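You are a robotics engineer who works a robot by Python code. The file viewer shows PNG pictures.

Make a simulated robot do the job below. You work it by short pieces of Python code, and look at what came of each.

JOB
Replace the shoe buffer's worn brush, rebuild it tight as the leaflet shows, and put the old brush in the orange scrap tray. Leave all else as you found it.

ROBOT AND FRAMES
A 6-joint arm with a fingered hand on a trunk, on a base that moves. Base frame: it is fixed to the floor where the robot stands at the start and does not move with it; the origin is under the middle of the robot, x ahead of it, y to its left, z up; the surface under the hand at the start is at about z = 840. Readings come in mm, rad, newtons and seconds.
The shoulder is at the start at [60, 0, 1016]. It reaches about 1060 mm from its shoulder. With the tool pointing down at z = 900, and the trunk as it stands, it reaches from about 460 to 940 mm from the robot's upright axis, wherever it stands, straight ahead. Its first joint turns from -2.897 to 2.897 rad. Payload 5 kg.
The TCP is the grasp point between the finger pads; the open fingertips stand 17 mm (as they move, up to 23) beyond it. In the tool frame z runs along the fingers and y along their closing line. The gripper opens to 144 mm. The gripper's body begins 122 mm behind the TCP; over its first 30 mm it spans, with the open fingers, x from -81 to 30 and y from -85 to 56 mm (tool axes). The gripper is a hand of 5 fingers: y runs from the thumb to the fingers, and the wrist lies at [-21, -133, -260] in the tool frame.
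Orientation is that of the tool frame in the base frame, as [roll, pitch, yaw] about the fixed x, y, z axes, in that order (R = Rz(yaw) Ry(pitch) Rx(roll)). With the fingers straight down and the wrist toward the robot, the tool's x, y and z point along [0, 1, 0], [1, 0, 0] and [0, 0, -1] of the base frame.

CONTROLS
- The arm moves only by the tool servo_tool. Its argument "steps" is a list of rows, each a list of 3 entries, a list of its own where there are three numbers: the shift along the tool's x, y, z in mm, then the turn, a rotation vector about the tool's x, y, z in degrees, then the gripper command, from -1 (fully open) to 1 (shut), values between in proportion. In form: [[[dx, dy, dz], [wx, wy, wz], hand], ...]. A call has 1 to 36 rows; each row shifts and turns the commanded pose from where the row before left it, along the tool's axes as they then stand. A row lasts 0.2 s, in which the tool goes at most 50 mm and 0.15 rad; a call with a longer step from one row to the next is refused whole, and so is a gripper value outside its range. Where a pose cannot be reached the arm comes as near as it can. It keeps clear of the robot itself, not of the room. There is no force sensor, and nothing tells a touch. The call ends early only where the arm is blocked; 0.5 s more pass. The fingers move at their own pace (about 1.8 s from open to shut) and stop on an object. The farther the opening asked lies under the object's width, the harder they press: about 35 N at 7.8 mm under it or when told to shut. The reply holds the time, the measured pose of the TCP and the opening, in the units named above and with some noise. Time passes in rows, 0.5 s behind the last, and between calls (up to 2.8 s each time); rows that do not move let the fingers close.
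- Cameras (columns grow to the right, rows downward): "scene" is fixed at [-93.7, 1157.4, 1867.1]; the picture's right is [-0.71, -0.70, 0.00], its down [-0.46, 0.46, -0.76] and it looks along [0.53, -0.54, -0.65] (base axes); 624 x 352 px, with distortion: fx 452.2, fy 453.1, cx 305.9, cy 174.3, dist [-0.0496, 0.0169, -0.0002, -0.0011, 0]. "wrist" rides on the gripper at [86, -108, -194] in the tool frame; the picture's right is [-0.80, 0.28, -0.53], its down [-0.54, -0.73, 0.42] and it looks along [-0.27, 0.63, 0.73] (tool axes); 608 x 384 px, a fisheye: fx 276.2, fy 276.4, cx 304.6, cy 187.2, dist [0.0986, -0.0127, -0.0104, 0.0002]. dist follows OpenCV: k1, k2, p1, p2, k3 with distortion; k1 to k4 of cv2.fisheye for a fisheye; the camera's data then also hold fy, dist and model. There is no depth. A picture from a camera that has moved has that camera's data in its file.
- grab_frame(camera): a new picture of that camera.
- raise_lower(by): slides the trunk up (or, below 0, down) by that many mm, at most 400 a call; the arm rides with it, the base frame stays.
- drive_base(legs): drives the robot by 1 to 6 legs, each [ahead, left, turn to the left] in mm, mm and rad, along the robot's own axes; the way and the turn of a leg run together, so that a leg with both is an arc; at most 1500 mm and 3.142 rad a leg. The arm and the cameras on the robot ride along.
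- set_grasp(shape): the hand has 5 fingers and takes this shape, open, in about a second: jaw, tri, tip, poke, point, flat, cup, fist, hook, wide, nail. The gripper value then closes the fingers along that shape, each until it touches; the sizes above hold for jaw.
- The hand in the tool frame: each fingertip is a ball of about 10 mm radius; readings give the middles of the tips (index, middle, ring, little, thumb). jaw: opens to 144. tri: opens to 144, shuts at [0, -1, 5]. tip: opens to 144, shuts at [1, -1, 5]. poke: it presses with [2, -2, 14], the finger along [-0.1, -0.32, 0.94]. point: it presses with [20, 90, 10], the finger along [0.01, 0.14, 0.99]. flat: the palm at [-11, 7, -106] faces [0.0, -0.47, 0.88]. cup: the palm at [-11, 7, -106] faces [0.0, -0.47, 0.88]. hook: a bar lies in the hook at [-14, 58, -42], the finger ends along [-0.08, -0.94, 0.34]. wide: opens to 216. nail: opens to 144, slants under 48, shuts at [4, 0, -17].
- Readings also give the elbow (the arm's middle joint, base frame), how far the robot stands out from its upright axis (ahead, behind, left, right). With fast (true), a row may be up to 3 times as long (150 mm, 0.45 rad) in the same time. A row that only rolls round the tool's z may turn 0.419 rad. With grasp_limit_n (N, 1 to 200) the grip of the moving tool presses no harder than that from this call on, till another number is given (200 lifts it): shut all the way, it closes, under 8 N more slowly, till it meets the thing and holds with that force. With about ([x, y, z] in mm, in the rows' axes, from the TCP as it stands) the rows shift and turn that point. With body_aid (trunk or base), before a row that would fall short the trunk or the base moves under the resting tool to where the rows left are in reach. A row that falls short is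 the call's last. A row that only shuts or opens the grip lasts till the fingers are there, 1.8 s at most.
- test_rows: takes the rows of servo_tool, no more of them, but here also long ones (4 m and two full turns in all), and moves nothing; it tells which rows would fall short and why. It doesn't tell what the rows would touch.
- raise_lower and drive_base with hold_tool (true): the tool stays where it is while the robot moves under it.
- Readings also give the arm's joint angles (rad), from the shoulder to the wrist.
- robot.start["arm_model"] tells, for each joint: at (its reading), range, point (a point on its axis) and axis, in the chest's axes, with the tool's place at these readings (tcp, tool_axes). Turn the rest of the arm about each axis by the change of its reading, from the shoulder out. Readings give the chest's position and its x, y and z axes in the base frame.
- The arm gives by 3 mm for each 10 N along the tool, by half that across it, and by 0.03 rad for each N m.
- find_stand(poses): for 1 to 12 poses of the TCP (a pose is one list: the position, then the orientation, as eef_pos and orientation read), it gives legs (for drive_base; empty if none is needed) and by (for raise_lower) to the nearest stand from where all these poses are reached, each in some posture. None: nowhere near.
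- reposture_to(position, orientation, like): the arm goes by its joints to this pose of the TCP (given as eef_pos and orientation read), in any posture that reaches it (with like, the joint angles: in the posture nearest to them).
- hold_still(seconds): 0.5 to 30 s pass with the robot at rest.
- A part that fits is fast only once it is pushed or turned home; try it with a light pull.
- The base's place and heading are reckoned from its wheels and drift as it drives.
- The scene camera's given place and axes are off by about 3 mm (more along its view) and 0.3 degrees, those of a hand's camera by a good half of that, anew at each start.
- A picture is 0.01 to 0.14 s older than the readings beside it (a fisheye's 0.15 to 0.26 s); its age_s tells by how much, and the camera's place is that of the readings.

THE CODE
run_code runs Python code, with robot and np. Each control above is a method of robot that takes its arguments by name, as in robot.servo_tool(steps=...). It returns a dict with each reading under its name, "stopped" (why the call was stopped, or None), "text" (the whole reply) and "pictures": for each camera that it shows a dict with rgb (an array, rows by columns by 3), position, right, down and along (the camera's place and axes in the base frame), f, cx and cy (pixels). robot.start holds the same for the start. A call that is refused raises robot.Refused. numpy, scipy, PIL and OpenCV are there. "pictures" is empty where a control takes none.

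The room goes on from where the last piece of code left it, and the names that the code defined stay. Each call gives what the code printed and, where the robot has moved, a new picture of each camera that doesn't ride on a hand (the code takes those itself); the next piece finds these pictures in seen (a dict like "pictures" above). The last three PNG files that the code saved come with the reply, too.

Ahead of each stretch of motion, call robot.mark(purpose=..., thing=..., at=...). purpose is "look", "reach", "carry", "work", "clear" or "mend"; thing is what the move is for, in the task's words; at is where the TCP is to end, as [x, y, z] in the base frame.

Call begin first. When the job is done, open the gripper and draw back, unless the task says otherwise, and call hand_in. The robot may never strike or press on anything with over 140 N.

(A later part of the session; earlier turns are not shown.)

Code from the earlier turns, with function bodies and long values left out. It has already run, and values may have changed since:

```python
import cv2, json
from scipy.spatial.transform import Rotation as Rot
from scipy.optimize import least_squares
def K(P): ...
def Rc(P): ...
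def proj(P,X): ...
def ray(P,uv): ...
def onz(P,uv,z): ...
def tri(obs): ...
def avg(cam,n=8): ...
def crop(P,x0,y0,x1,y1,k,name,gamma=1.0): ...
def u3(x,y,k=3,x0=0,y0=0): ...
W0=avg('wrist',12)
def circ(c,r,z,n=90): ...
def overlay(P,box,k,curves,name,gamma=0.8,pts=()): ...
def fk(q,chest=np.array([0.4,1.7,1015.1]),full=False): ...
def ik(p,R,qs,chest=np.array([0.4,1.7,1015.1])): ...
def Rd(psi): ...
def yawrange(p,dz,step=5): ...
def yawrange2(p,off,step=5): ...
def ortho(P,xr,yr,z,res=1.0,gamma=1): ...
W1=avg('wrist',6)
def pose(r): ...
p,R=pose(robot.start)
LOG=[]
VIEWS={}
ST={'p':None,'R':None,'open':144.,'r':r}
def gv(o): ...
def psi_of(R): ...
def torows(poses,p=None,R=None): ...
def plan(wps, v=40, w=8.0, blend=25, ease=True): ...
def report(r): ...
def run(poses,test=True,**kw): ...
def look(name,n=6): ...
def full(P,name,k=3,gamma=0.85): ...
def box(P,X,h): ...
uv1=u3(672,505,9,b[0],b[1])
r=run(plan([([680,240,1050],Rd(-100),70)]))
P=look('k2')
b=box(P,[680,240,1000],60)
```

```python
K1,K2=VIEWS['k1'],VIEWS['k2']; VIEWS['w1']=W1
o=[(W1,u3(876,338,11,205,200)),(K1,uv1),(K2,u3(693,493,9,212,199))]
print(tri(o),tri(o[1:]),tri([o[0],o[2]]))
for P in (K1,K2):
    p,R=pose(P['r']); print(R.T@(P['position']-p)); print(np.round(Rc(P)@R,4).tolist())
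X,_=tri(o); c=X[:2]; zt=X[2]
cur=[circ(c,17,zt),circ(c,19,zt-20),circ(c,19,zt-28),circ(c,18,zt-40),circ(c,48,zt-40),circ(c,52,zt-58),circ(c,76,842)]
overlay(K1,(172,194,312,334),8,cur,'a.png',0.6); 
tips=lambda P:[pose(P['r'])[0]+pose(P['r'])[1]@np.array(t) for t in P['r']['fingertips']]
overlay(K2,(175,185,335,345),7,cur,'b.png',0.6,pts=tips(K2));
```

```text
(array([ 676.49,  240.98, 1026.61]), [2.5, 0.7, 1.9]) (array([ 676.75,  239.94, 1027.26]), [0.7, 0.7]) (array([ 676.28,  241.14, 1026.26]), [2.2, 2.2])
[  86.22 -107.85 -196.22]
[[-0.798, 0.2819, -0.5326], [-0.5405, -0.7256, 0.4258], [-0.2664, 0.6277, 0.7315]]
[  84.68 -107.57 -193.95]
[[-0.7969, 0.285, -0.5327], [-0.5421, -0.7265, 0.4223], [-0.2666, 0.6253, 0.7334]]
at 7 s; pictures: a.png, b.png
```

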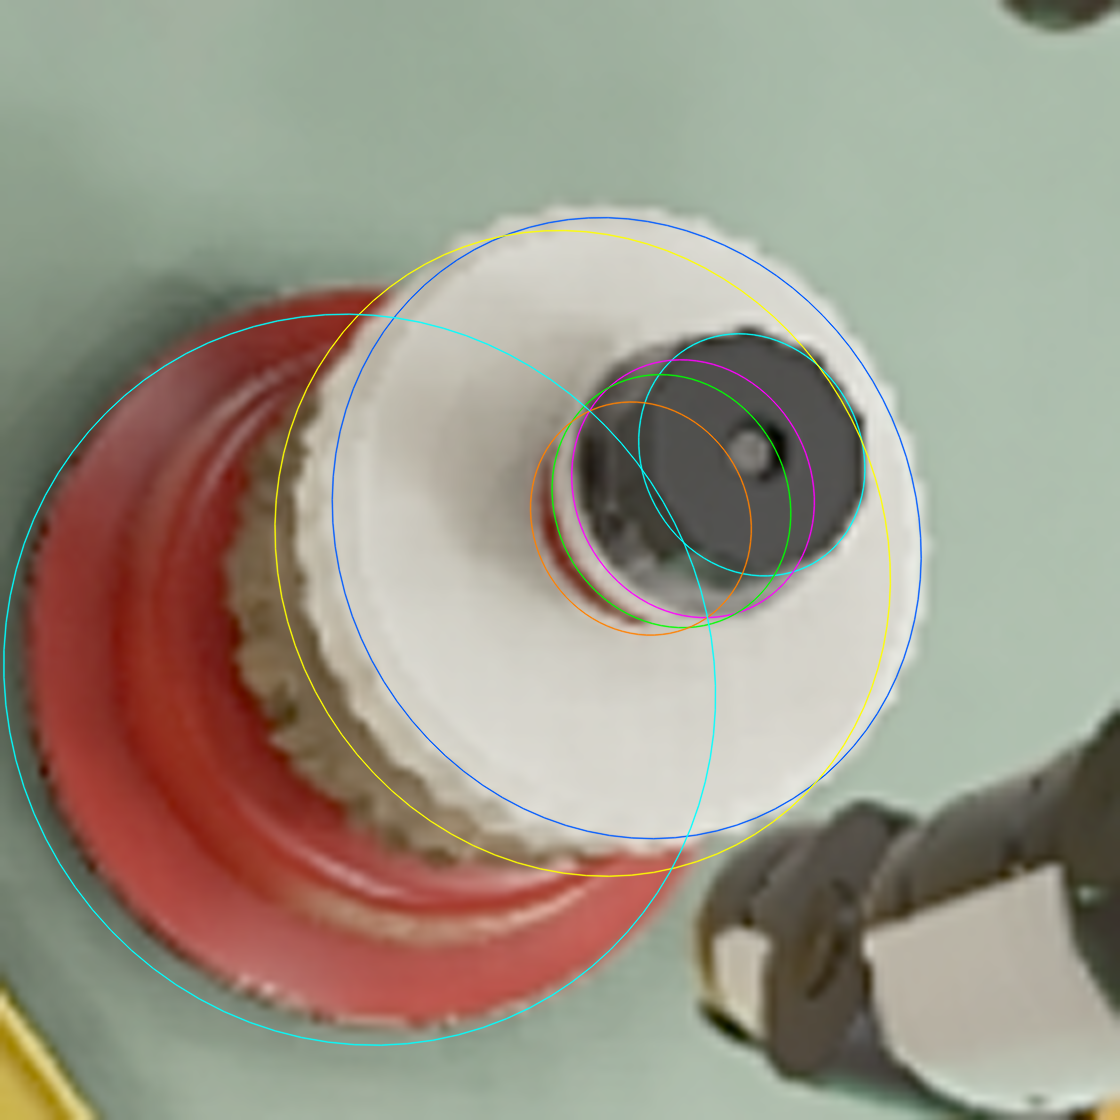

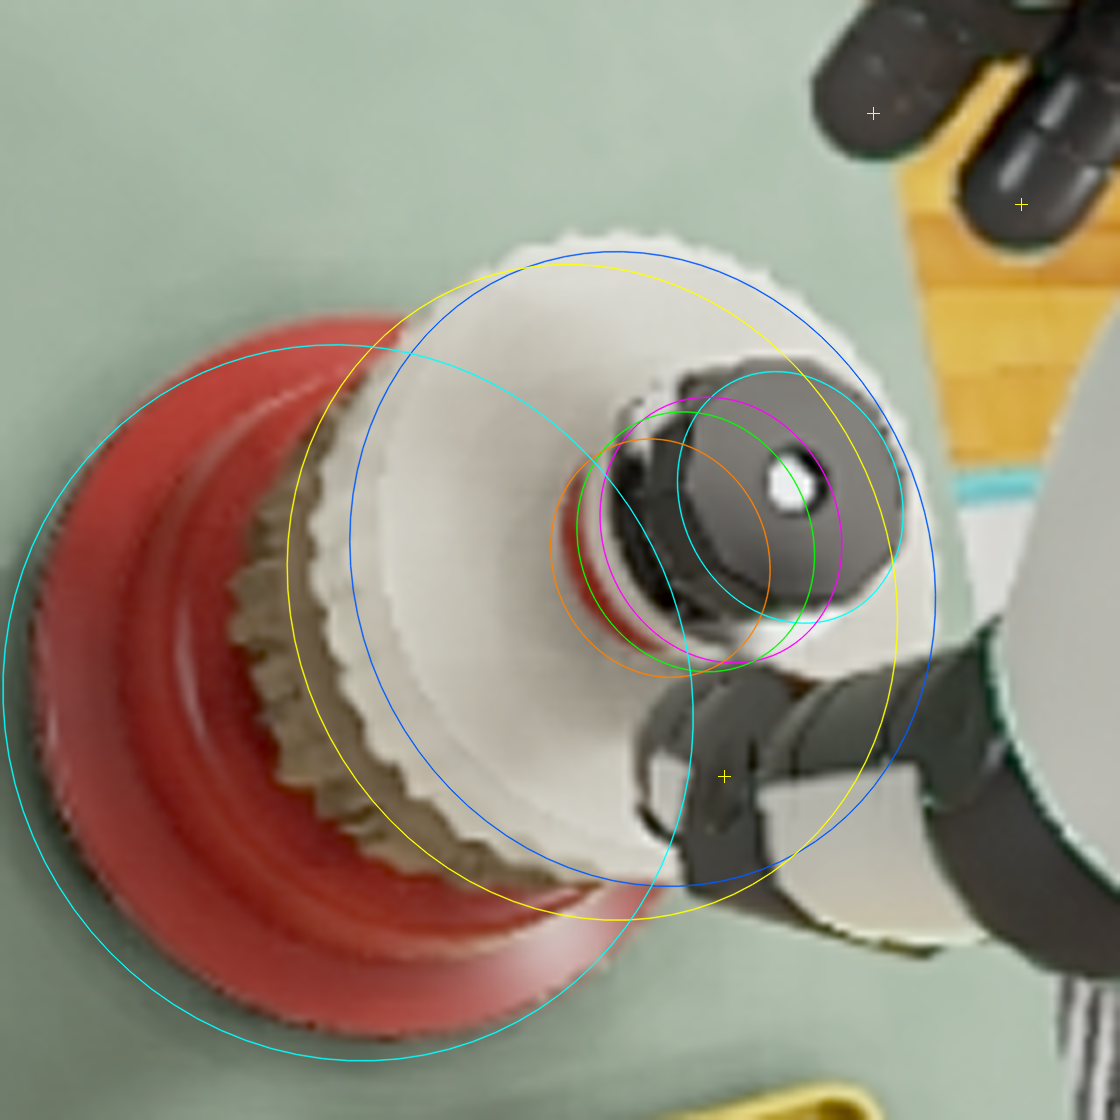

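```python
VIEWS['w0']=W0; W0['r']=robot.start
W1['r']={'eef_pos':[561.9,290.0,1208.0],'orientation':[3.141,0.002,1.567],'fingertips':[[12.7,81.0,5.2],[-13.0,81.7,6.4],[-37.6,-10.4,-75.5],[-52.1,-13.0,-80.3],[0.1,-83.0,2.7]]}
hm=np.zeros((384,608),np.uint8)
cv2.fillPoly(hm,[np.int32(np.array([(840,480),(1100,320),(1250,300),(1560,480),(1824,600),(1824,1152),(1460,1120),(1290,860),(1060,1010),(800,1100),(720,1040),(760,830),(900,800),(850,640)])/3)],255)
yy,xx=np.mgrid[:384,:608]; HM=(hm==0)&(np.hypot(xx-304.6,yy-187.2)<322)&(xx>3)&(xx<604)&(yy>3)&(yy<380)
sift=cv2.SIFT_create(contrastThreshold=0.015)
def feats(P):
    if 'F' in P: return P['F']
    g=cv2.cvtColor(P['rgb'],cv2.COLOR_RGB2GRAY); out=[]
    maps=[]
    xs=np.arange(1150,300,-0.8); ys=np.arange(950,-300,-0.8); X,Y=np.meshgrid(xs,ys,indexing='ij')
    maps.append(np.stack([X,Y,np.full_like(X,845.)],-1))
    az=np.radians(np.arange(180,-180,-0.12)); el=np.radians(np.arange(30,-70,-0.12)); A,E_=np.meshgrid(az,el)
    maps.append(P['position']+1000*np.stack([np.cos(E_)*np.cos(A),np.cos(E_)*np.sin(A),np.sin(E_)],-1))
    for Q in maps:
        uv=proj(P,Q.reshape(-1,3)); bad=((Q.reshape(-1,3)-P['position'])@Rc(P)[2])<0; uv[bad]=-50
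        uv=uv.reshape(Q.shape[:2]+(2,)).astype(np.float32)
        im=cv2.remap(g,uv[...,0],uv[...,1],cv2.INTER_CUBIC); m=cv2.remap(HM.astype(np.uint8)*255,uv[...,0],uv[...,1],cv2.INTER_NEAREST)
        m=cv2.erode(m,np.ones((13,13),np.uint8))
        kp=sift.detect(im,m); seen_=set(); k2=[]
        for k in kp:
            key=(round(k.pt[0],1),round(k.pt[1],1))
            if key in seen_ or k.size>22: continue
            seen_.add(key); k.angle=0; k2.append(k)
        kp,de=sift.compute(im,k2)
        pt=np.float32([k.pt for k in kp])-0.25
        from scipy.ndimage import map_coordinates as mc
        px=np.stack([mc(uv[...,j],[pt[:,1],pt[:,0]],order=1) for j in (0,1)],1)
        out.append((px,de))
    P['F']=out; return out
def tri2(Pa,ua,Pb,ub):
    da=ray(Pa,ua); db=ray(Pb,ub); w=Pb['position']-Pa['position']
    c=(da*db).sum(1); ta=((da@w)-c*(db@w))/(1-c*c); tb=(c*(da@w)-(db@w))/(1-c*c)
    return (Pa['position']+da*ta[:,None]+Pb['position']+db*tb[:,None])/2,ta,tb
MATCH={}
def match(a,b):
    if (a,b) in MATCH: return MATCH[a,b]
    Pa,Pb=VIEWS[a],VIEWS[b]; UA=[];UB=[]
    for (pa,da),(pb,db) in zip(feats(Pa),feats(Pb)):
        ms=cv2.BFMatcher().knnMatch(da,db,k=2); ms=[m for m,n in ms if m.distance<0.72*n.distance]
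        if ms: UA.append(pa[[m.queryIdx for m in ms]]); UB.append(pb[[m.trainIdx for m in ms]])
    if not UA: MATCH[a,b]=(np.zeros((0,2)),np.zeros((0,2))); return MATCH[a,b]
    UA=np.vstack(UA); UB=np.vstack(UB); X,ta,tb=tri2(Pa,UA,Pb,UB)
    e=np.linalg.norm(proj(Pa,X)-UA,axis=1); ok=(e<3)&(ta>150)&(tb>150)&(ta<6000)&(np.linalg.norm(X[:,:2]-[40,150],axis=1)>400)
    MATCH[a,b]=(UA[ok],UB[ok]); return MATCH[a,b]
import itertools,time
t0=time.time()
for a,b in itertools.combinations(['w0','w1','k1','k2'],2): print(a,b,len(match(a,b)[0]))
print(time.time()-t0)
```

```text
w0 w1 593
w0 k1 132
w0 k2 33
w1 k1 168
w1 k2 8
k1 k2 79
21.156928062438965
at 7 s; pictures: none, as the robot has not moved
```

```python
MR=Rot.from_matrix(np.array([[-0.797,0.2836,-0.5338],[-0.542,-0.7256,0.4237],[-0.267,0.627,0.732]])).as_matrix() # cam<-tool
MP=np.array([85.4,-107.8,-195.2])
def camrays(P,uv): return ray(P,uv)@Rc(P).T
def withpose(P,pos,R):
    Q={k:v for k,v in P.items() if k!='F'}; Q['position']=np.array(pos); Q['right'],Q['down'],Q['along']=R; return Q
def adj(P,dt,dr): # corrections in camera axes
    R=Rc(P); return P['position']+R.T@dt, Rot.from_rotvec(dr).as_matrix().T@R
def BA(names,pairs,sp=0.5,sr=0.0012,extra=None,verbose=True):
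    D=[(a,b,camrays(VIEWS[a],match(a,b)[0]),camrays(VIEWS[b],match(a,b)[1])) for a,b in pairs if len(match(a,b)[0])>5]
    def poses(x):
        out={}
        for i,n in enumerate(names):
            v=x[9+6*i:15+6*i]; p,R=adj(VIEWS[n],x[:3]+v[:3],(x[3:6]+v[3:])*1e-3)
            if n=='w0':
                Rz=Rot.from_rotvec([0,0,x[8]*1e-3]).as_matrix(); p=Rz@p+[x[6],x[7],0]; R=R@Rz.T
            out[n]=(p,R)
        return out
    def f(x,raw=False):
        ps=poses(x); res=[]
        for a,b,ra,rb in D:
            da=ra@ps[a][1]; db=rb@ps[b][1]; t=ps[b][0]-ps[a][0]; t/=np.linalg.norm(t)
            na=np.cross(t,da); nb=np.cross(t,db); e=(na*db).sum(1)/np.sqrt((na**2).sum(1)+(nb**2).sum(1))*276
            res.append(e)
        if raw: return res
        e=np.concatenate(res)/0.25; e=np.sign(e)*np.sqrt(np.log1p(e**2))
        pri=[x[:3]/2.0,x[3:6]/3.5,x[6:8]/4,x[8:9]/5]+[np.r_[x[9+6*i:12+6*i]/sp,x[12+6*i:15+6*i]*1e-3/sr] for i in range(len(names))]
        ex=[] if extra is None else [extra(ps,x)]
        return np.concatenate([e]+pri+ex)
    s=least_squares(f,np.zeros(9+6*len(names))+1e-4)
    C=np.linalg.inv(s.jac.T@s.jac)
    if verbose:
        print('mount dt',s.x[:3],'dr(mrad)',s.x[3:6],'sd',np.sqrt(np.diag(C))[:6],'odo',s.x[6:9])
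        for i,n in enumerate(names): print(n,s.x[9+6*i:15+6*i])
        print([(a,b,round(float(np.median(np.abs(e))),2)) for (a,b,_,_),e in zip(D,f(s.x,True))])
    return s.x,{n:withpose(VIEWS[n],*v) for n,v in poses(s.x).items()}
names=['w0','w1','k1','k2']
x,CV=BA(names,list(itertools.combinations(names,2)))
ob={'w0':u3(711,296,9,140,130),'w1':u3(876,338,11,205,200),'k1':uv1,'k2':u3(693,493,9,212,199)}
print(tri([(CV[n],ob[n]) for n in names]))
print(tri([(CV['w0'],u3(158,517)),(CV['w1'],u3(434,441,12,65,200))]))
for n in names:
    P=CV[n]; p,R=pose(P['r']); print(n,R.T@(P['position']-p),Rot.from_matrix((Rc(P)@R)@MR.T).as_rotvec()*1e3)
P=CV['k2']
def ballc(P,X,r=10):
    d=(X-P['position']); d/=np.linalg.norm(d); a=np.cross(d,[0,0,1]); a/=np.linalg.norm(a); b=np.cross(d,a); t=np.linspace(0,2*np.pi,60)[:,None]
    return X+r*(a*np.cos(t)+b*np.sin(t))
overlay(P,(255,170,345,320),8,[ballc(P,t) for t in tips(P)],'a.png',0.6,pts=tips(P));
```

```text
mount dt [-0.5   2.03 -1.52] dr(mrad) [-2.04  3.21 -0.08] sd [1.41 1.12 1.66 1.92 1.78 2.43] odo [-0.75  2.45 -0.53]
w0 [ 0.04 -0.07 -0.12  0.59  0.43  0.37]
w1 [ 0.4   0.19  0.18 -0.99 -0.19  0.96]
k1 [-0.55  0.13 -0.24  0.67  0.65 -1.45]
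k2 [ 0.08 -0.12  0.08 -0.51 -0.52  0.11]
[('w0', 'w1', 0.13), ('w0', 'k1', 0.23), ('w0', 'k2', 0.63), ('w1', 'k1', 0.22), ('w1', 'k2', 0.26), ('k1', 'k2', 0.58)]
(array([ 674.19,  240.07, 1023.92]), [0.3, 0.2, 0.3, 0.6])
(array([547.4 , 497.5 , 881.64]), [0.1, 0.1])
w0 [  86.7  -111.3  -196.16] [ 1.91 -5.82  0.33]
w1 [  85.24 -110.1  -194.82] [ 2.47 -3.38  0.54]
k1 [  86.36 -110.82 -196.03] [ 0.3  -3.84 -0.79]
k2 [  84.37 -109.98 -193.98] [ 4.14 -1.1   0.56]
at 7 s; pictures: a.png
```

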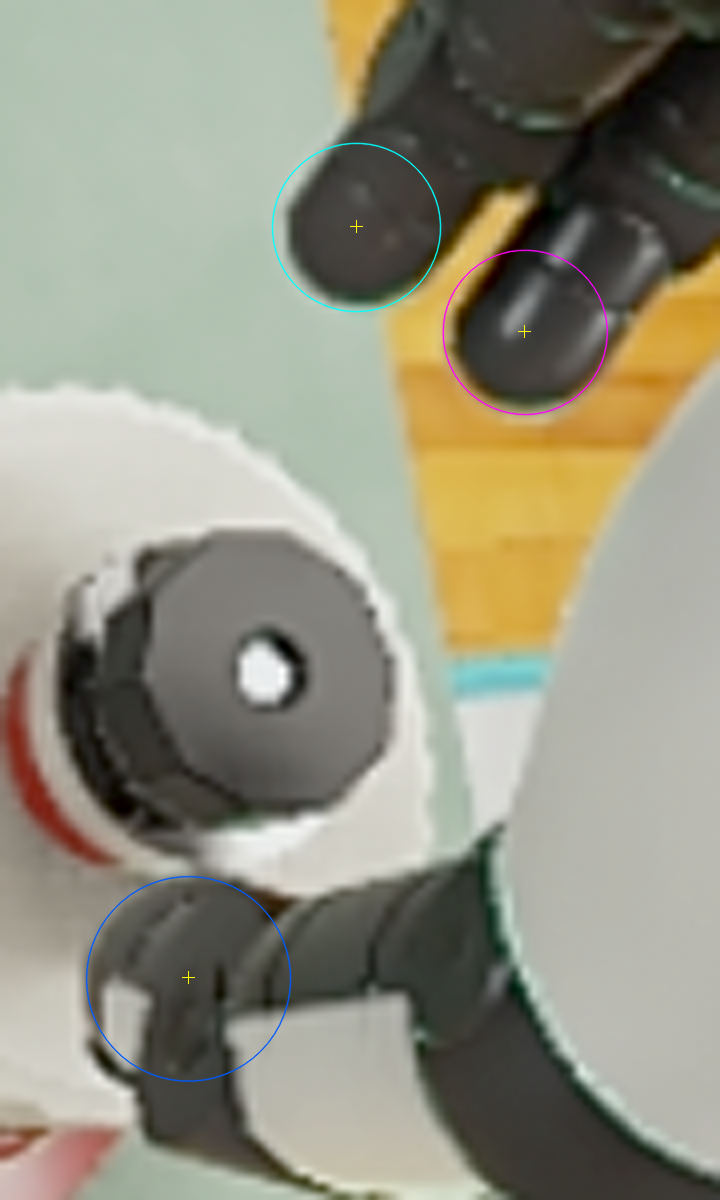

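```python
c=np.array([674.2,240.1]); zt=1023.9
cur=[circ(c,17,zt),circ(c,19,zt-20),circ(c,19,zt-27),circ(c,18,zt-38),circ(c,46,zt-38),circ(c,51,zt-56),circ(c,76,842)]
overlay(CV['k1'],(172,194,312,334),8,cur,'a.png',0.6); 
overlay(CV['k2'],(175,185,335,345),7,cur,'b.png',0.6);
overlay(CV['w0'],(140,130,260,250),9,cur,'c.png',0.6);
for a,b in (('w0','w1'),('w1','k1'),('k1','k2')):
    UA,UB=match(a,b); X,_,_=tri2(CV[a],UA,CV[b],UB); m=(X[:,2]>820)&(X[:,2]<865)&(X[:,:2]@[0.92,0.38]>570)
    print(a,b,np.round(np.sort(X[m,2])).astype(int))
print(tri([(CV['w0'],u3(603,343)),(CV['w1'],u3(726,472)),(CV['k1'],u3(401,483)),(CV['k2'],u3(152,919))]))
```

```text
w0 w1 [824 826 832 832 833 835 836 838 838 840 841 841 844 845 847 847 848 849
 849 850 850 850 850 850 851 851 851 852 853 853 854 854 855 855 855 855
 856 856 856 857 857 857 857 858 858 858 859 860 861 861 862 862 863 863
 863 864 864 864 865 865 865]
w1 k1 [830 833 833 843 843 843 847 847 850 853 855 855 856 856 857 859 860 862
 862 862 862 862 862 864 864 864]
k1 k2 [821 823 831 832 839 841 842 845 845 846 846 848 848 848 849 849 850 851
 853 854 855 857 857 857 858 859 860 860 860 862 864 865]
(array([886.43, 354.93, 854.26]), [0.3, 0.9, 1.6, 0.9])
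at 7 s; pictures: a.png, b.png, c.png
```

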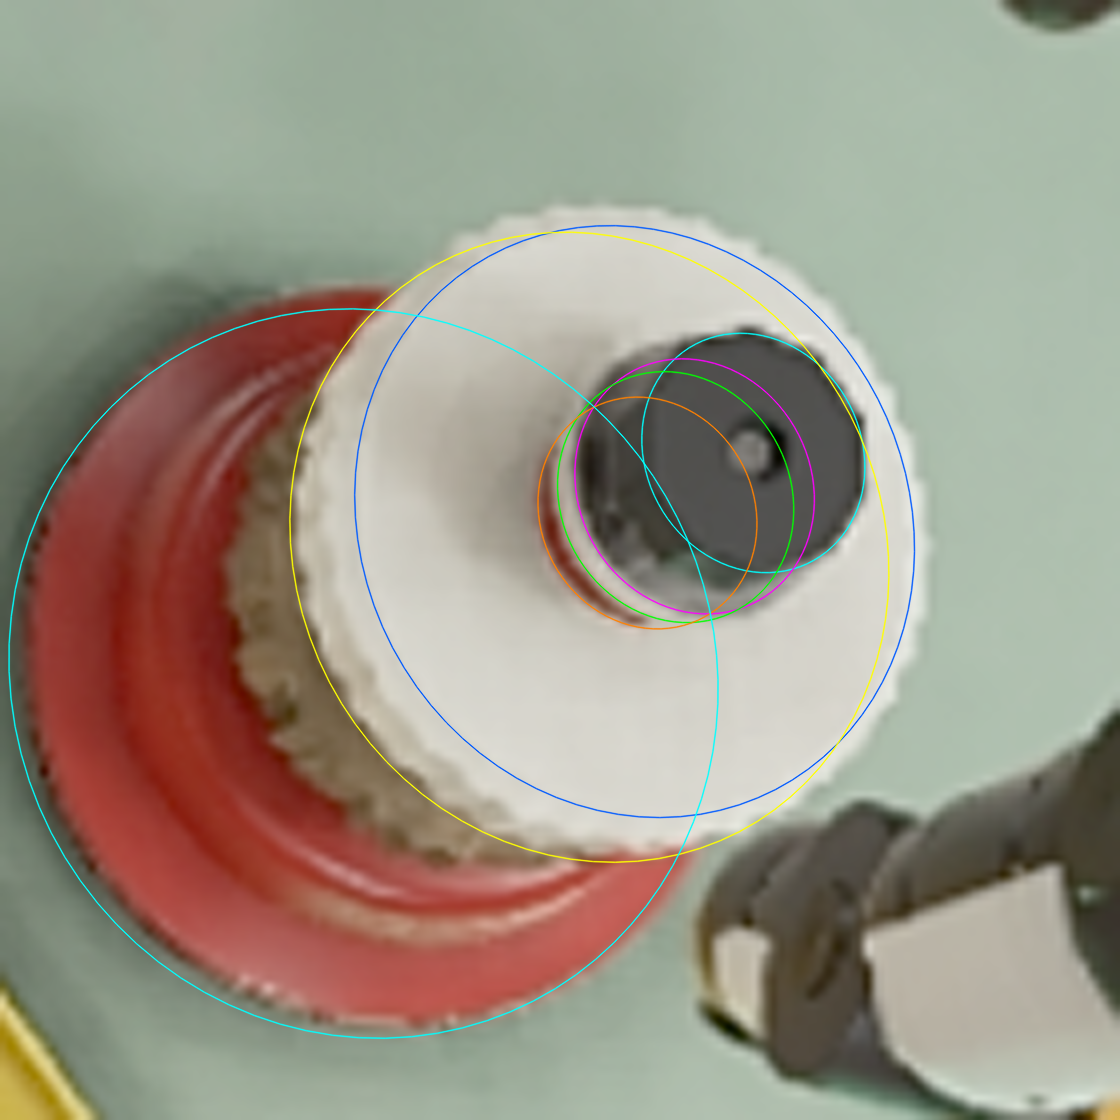

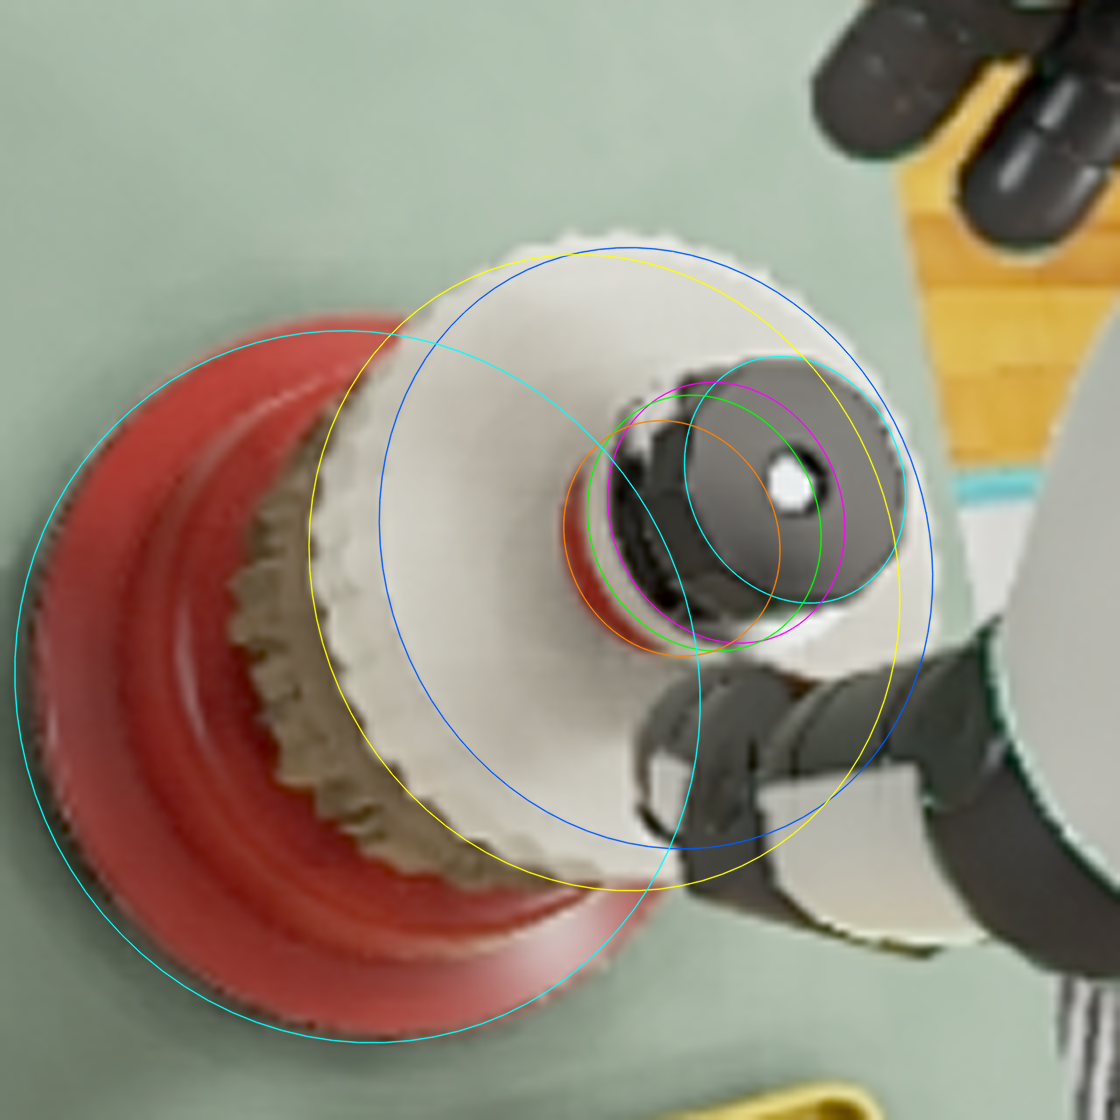

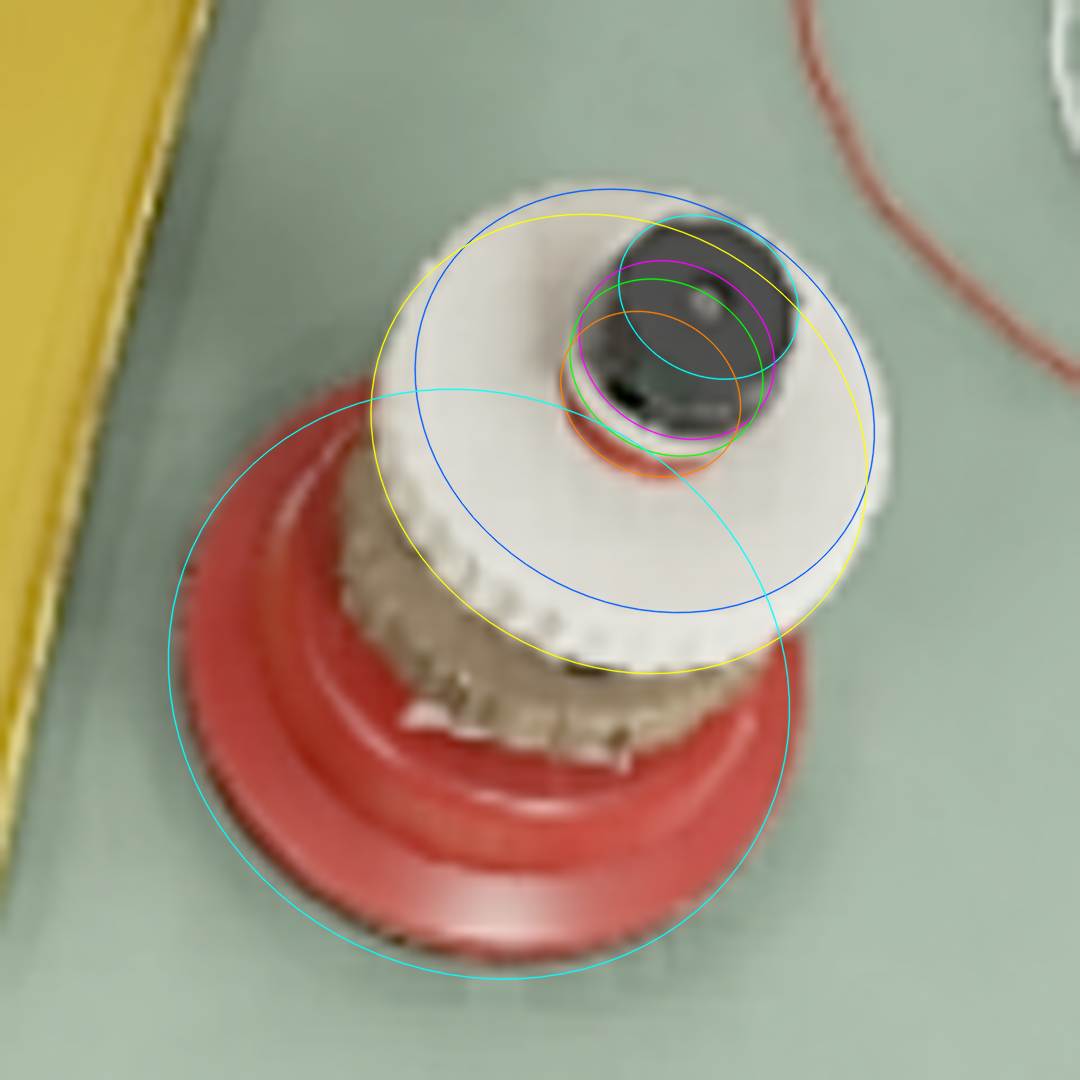

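```python
MOUNT={'x':x[:6].copy()}
def cal(P):
    return withpose(P,*adj(P,MOUNT['x'][:3],MOUNT['x'][3:6]*1e-3))
def tcpcam(P):
    R=Rc(P).T@MR; return P['position']-R@MP,R
def show(P):
    p,R=tcpcam(P); cp,cR=P['cmd']; print('cam-TCP',p,'-cmd',p-cp,'rot',Rot.from_matrix(R@cR.T).as_rotvec(degrees=True))
show(K1); show(K2)
AXIS=np.array([674.2,240.1])
def at_axis(psi,z,off=(-0.2,1.5),c=None):
    c=AXIS if c is None else c
    R=Rd(psi); return np.array([c[0],c[1],z])-R@np.array([off[0],off[1],0]),R
p,R=at_axis(-100,1020.5)
robot.mark(purpose='reach',thing='black knob of the shoe buffer',at=list(p))
r=run(plan([(p+[0,0,12],R,58),(p,R,48)],v=15,blend=8))
P=look('k3'); show(P); Q=cal(P)
print('nut top in picture ->',r['fingertips'])
b=box(P,[674,240,1010],50); print(b)
overlay(Q,b,10,[circ(AXIS,17,zt),circ(AXIS,4.2,zt),circ(AXIS,19,zt-20)],'a.png',0.6);
```

```text
cam-TCP [ 662.18  249.21 1100.03] -cmd [2.18 1.21 0.03] rot [ 0.   -0.07  0.24]
cam-TCP [ 679.72  240.   1049.98] -cmd [-0.28 -0.   -0.02] rot [ 0.15 -0.1  -0.07]
t 8.7 pos [ 673.8  240.2 1020.7] psi -99.9 err [-0.86 -1.34  0.2 ] rot [ 0.01 -0.12  0.09] open 50.8 stop None
cam-TCP [ 675.12  240.5  1021.5 ] -cmd [ 0.46 -1.04  1.  ] rot [-0.03  0.03  0.15]
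nut top in picture -> [[11.5, 32.8, 4.5], [-12.0, 34.3, 4.2], [-35.2, -10.3, -80.4], [-52.2, -11.9, -89.1], [0.5, -31.9, 2.8]]
(242, 199, 342, 299)
at 9 s; pictures: scene, a.png
```

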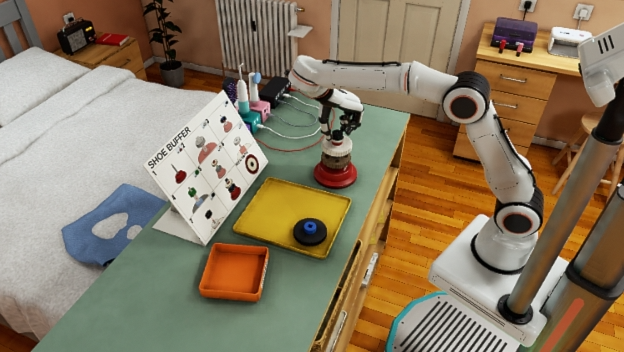

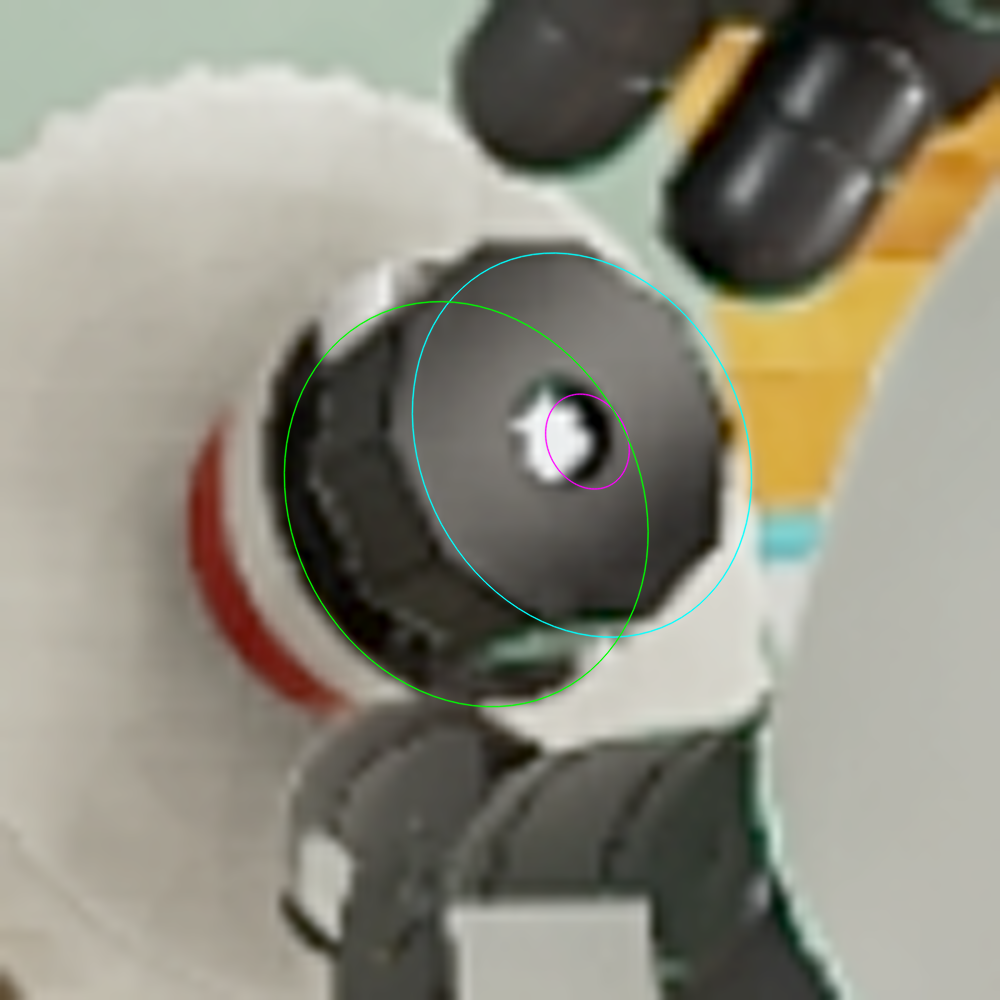

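```python
P2=look('k3b'); show(P2); print(P2['age_s'],P2['position'],VIEWS['k3']['position'])
d=P2['rgb'].astype(float)-VIEWS['k3']['rgb']; print(np.abs(d).mean())
overlay(cal(P2),b,10,[circ(AXIS,17,zt),circ(AXIS,4.2,zt),circ(AXIS,19,zt-20)],'a.png',0.6);
names=['w0','w1','k1','k2','k3b']
x,CV=BA(names,list(itertools.combinations(names,2)))
ob['k3b']=u3(563,430,10,242,199)
print(tri([(CV[n],ob[n]) for n in names]))
```

```text
cam-TCP [ 675.12  240.5  1021.5 ] -cmd [ 0.46 -1.04  1.  ] rot [-0.03  0.03  0.15]
0.182 [ 777.8  332.2 1216.6] [ 777.8  332.2 1216.6]
1.9857827348318713
mount dt [ 0.15  1.89 -0.94] dr(mrad) [-3.08  2.08  0.22] sd [1.35 1.09 1.63 1.85 1.67 2.39] odo [-0.78  1.99 -0.07]
w0 [ 0.07 -0.09 -0.15  0.71  0.46  0.38]
w1 [ 0.45  0.21  0.07 -0.74 -0.27  0.59]
k1 [-0.71  0.08 -0.01  0.75  0.39 -2.  ]
k2 [-0.67 -0.4   0.23  0.42 -1.47 -1.24]
k3b [ 0.87  0.32 -0.2  -1.49  1.13  2.29]
[('w0', 'w1', 0.13), ('w0', 'k1', 0.23), ('w0', 'k2', 0.59), ('w0', 'k3b', 1.54), ('w1', 'k1', 0.22), ('w1', 'k2', 0.24), ('w1', 'k3b', 0.57), ('k1', 'k2', 0.58), ('k1', 'k3b', 0.41), ('k2', 'k3b', 0.29)]
(array([ 674.49,  239.53, 1023.15]), [0.3, 0.1, 0.3, 0.5, 0.2])
at 9 s; pictures: a.png
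```

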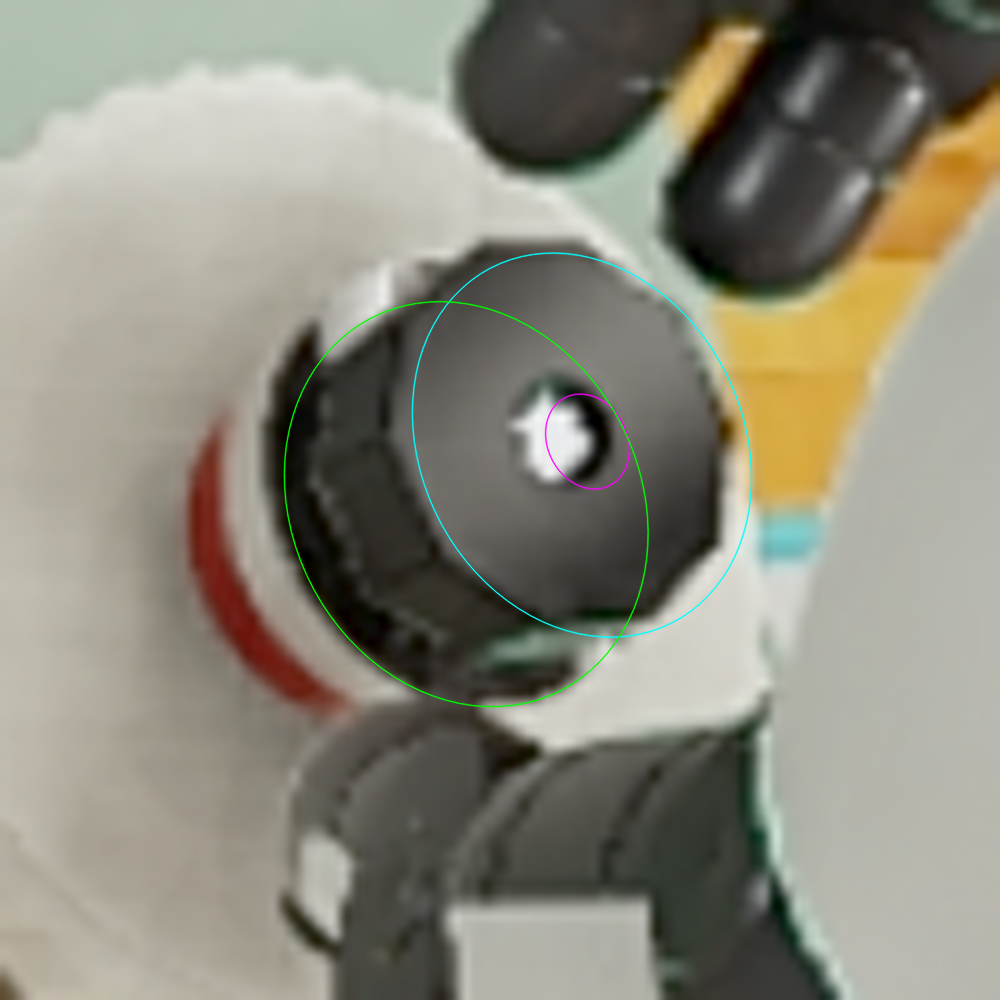

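```python
from scipy.ndimage import map_coordinates as mc, gaussian_filter as gf
def fit_ball(P,uv0,r0,a0,a1):
    g=P['rgb'].astype(float).max(2); c_=np.array(uv0,float); r_=r0
    for it in range(3):
        pts=[]
        for a in np.radians(np.linspace(a0,a1,30)):
            d=np.array([np.cos(a),np.sin(a)]); s=np.linspace(r_-3.5,r_+3.5,71); q=c_+s[:,None]*d
            v=mc(g,[q[:,1],q[:,0]],order=3,mode='nearest'); dv=np.gradient(gf(v,3)); i=np.argmax(dv); 
            if dv[i]>1.5: pts.append(q[i])
        pts=np.array(pts); s=least_squares(lambda v:np.linalg.norm(pts-v[:2],axis=1)-v[2],np.r_[c_,r_],loss='soft_l1',f_scale=.3); c_,r_=s.x[:2],s.x[2]
    return c_,r_,np.std(s.fun)
def toolcam(P,xm=None):
    xm=MOUNT['x'] if xm is None else xm
    Q=withpose(P,MP,MR); return withpose(P,*adj(Q,xm[:3],xm[3:6]*1e-3))
MOUNT['x']=x[:6].copy()
for n in ('w1','k1','k2','k3b'):
    P=VIEWS[n]; T=toolcam(P)
    for j in (0,1):
        u=proj(T,P['r']['fingertips'][j])[0]; c_,r_,sd=fit_ball(P,u,9,45,215); print(n,j,u,c_-u,round(r_,2),round(sd,2))
rel=[(pose(P['r'])[1].T@(P['position']-pose(P['r'])[0])) for n,P in VIEWS.items() if n!='k3']; print(np.array(rel),np.mean(rel,0))
T=toolcam(VIEWS['k3b'])
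for z in (-1,-2,-3,-4): print(onz(T,ob['k3b'],z))
```

```text
w1 0 [308.26 172.25] [ 4.03 -8.19] 16.02 1.13
w1 1 [326.96 185.75] [ 1.98 -0.95] 8.92 0.15
k1 0 [302.33 188.13] [ 1.93 -0.26] 9.6 0.16
k1 1 [322.63 200.57] [1.05 0.73] 9.48 0.26
k2 0 [298.19 199.  ] [ 1.76 -0.78] 9.65 0.17
k2 1 [319.24 212.04] [ 1.2  -0.48] 9.42 0.19
k3b 0 [295.42 208.82] [ 1.05 -2.03] 9.83 0.18
k3b 1 [315.95 220.27] [ 1.52 -1.22] 9.83 0.28
[[  86.22 -107.85 -196.22]
 [  84.68 -107.57 -193.95]
 [  86.   -107.61 -194.84]
 [  84.71 -108.08 -196.04]
 [  87.   -108.65 -195.66]] [  85.72 -107.95 -195.34]
[[ 0.63  1.27 -1.  ]]
[[ 1.06  0.7  -2.  ]]
[[ 1.49  0.13 -3.  ]]
[[ 1.92 -0.44 -4.  ]]
at 9 s; pictures: none, as the robot has not moved
```

```python
robot.mark(purpose='work',thing='unscrew the black knob',at=[674,240,1021])
R=ST['R']; p=ST['p']+R@np.array([1.3,-0.9,0.3])
r=run([(p,R,42),(p,R,0)],grasp_limit_n=30)
print(r['fingertips'])
P=look('k4'); show(P); b=box(P,[674,240,1010],50); print(b)
overlay(cal(P),b,10,[circ(AXIS,17,zt),circ(AXIS,4.2,zt),circ(AXIS,19,zt-20)],'a.png',0.6);
S=avg('scene',4); crop(S,295,80,385,200,9,'b.png',0.8);
```

```text
t 10.6 pos [ 675.4  240.9 1021.5] psi -99.9 err [-0.69 -1.3   1.3 ] rot [-0.11 -0.1   0.09] open 26.2 stop None
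[[13.0, 23.7, 6.1], [-13.3, 22.5, 5.4], [-34.7, -9.4, -87.1], [-51.7, -9.9, -95.3], [-0.5, -24.0, 2.9]]
cam-TCP [ 676.66  240.26 1020.69] -cmd [ 0.56 -1.95  0.49] rot [-0.14 -0.01  0.08]
(244, 200, 344, 300)
at 11 s; pictures: scene, a.png, b.png
```

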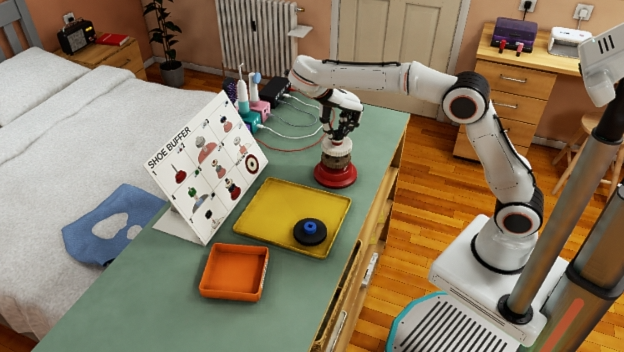

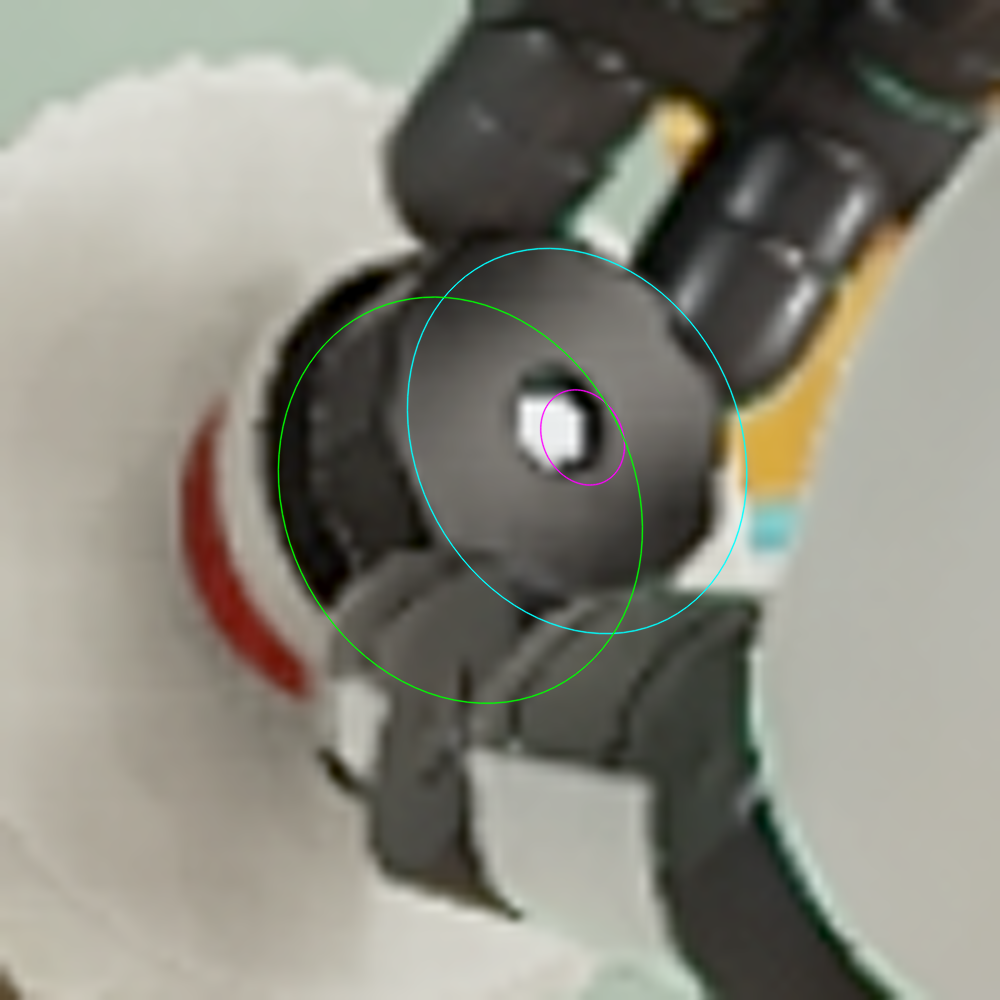

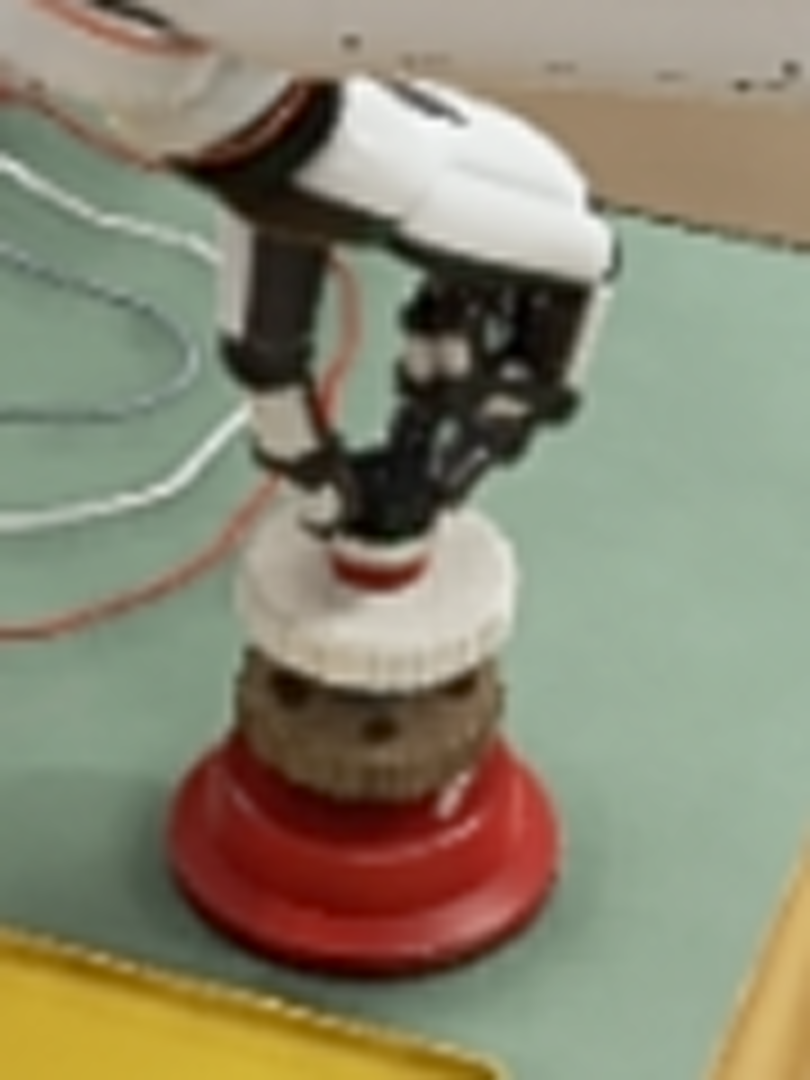

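```python
def turn_poses(deg,off,rise=0,step=8,o=None,ease=True):
    p0_,R0_=ST['p'].copy(),ST['R'].copy(); c_=p0_+R0_@np.array([off[0],off[1],0]); o=ST['open'] if o is None else o
    n=int(np.ceil(abs(deg)/step))+(1 if ease else 0); w=np.ones(n)
    if ease and n>2: w[0]=w[-1]=0.5
    s=np.cumsum(w)/w.sum(); out=[]
    for t in s:
        Rz=Rot.from_rotvec([0,0,np.radians(deg*t)]).as_matrix()
        out.append((c_+Rz@(p0_-c_)+[0,0,rise*t],Rz@R0_,o))
    return out
r=run(turn_poses(40,(0.4,1.2),rise=0.3,step=6))
print(r['fingertips'])
P=look('k5'); show(P); b=box(P,[674,240,1010],50); print(b)
overlay(cal(P),b,10,[circ(AXIS,17,zt),circ(AXIS,4.2,zt),circ(AXIS,19,zt-20)],'a.png',0.6);
S=avg('scene',4); crop(S,295,80,385,200,9,'b.png',0.8);
```

```text
t 12.6 pos [ 674.4  241.2 1021.3] psi -60.3 err [-0.93 -0.59  0.8 ] rot [ 0.1   0.12 -0.32] open 25.3 stop None
[[13.9, 22.0, 5.4], [-13.7, 21.3, 4.5], [-35.7, -5.7, -93.4], [-52.9, -7.0, -100.4], [1.6, -23.4, 3.4]]
cam-TCP [ 674.35  240.99 1020.63] -cmd [-0.98 -0.8   0.13] rot [ 0.07  0.29 -0.25]
(242, 199, 342, 299)
at 13 s; pictures: scene, a.png, b.png
```

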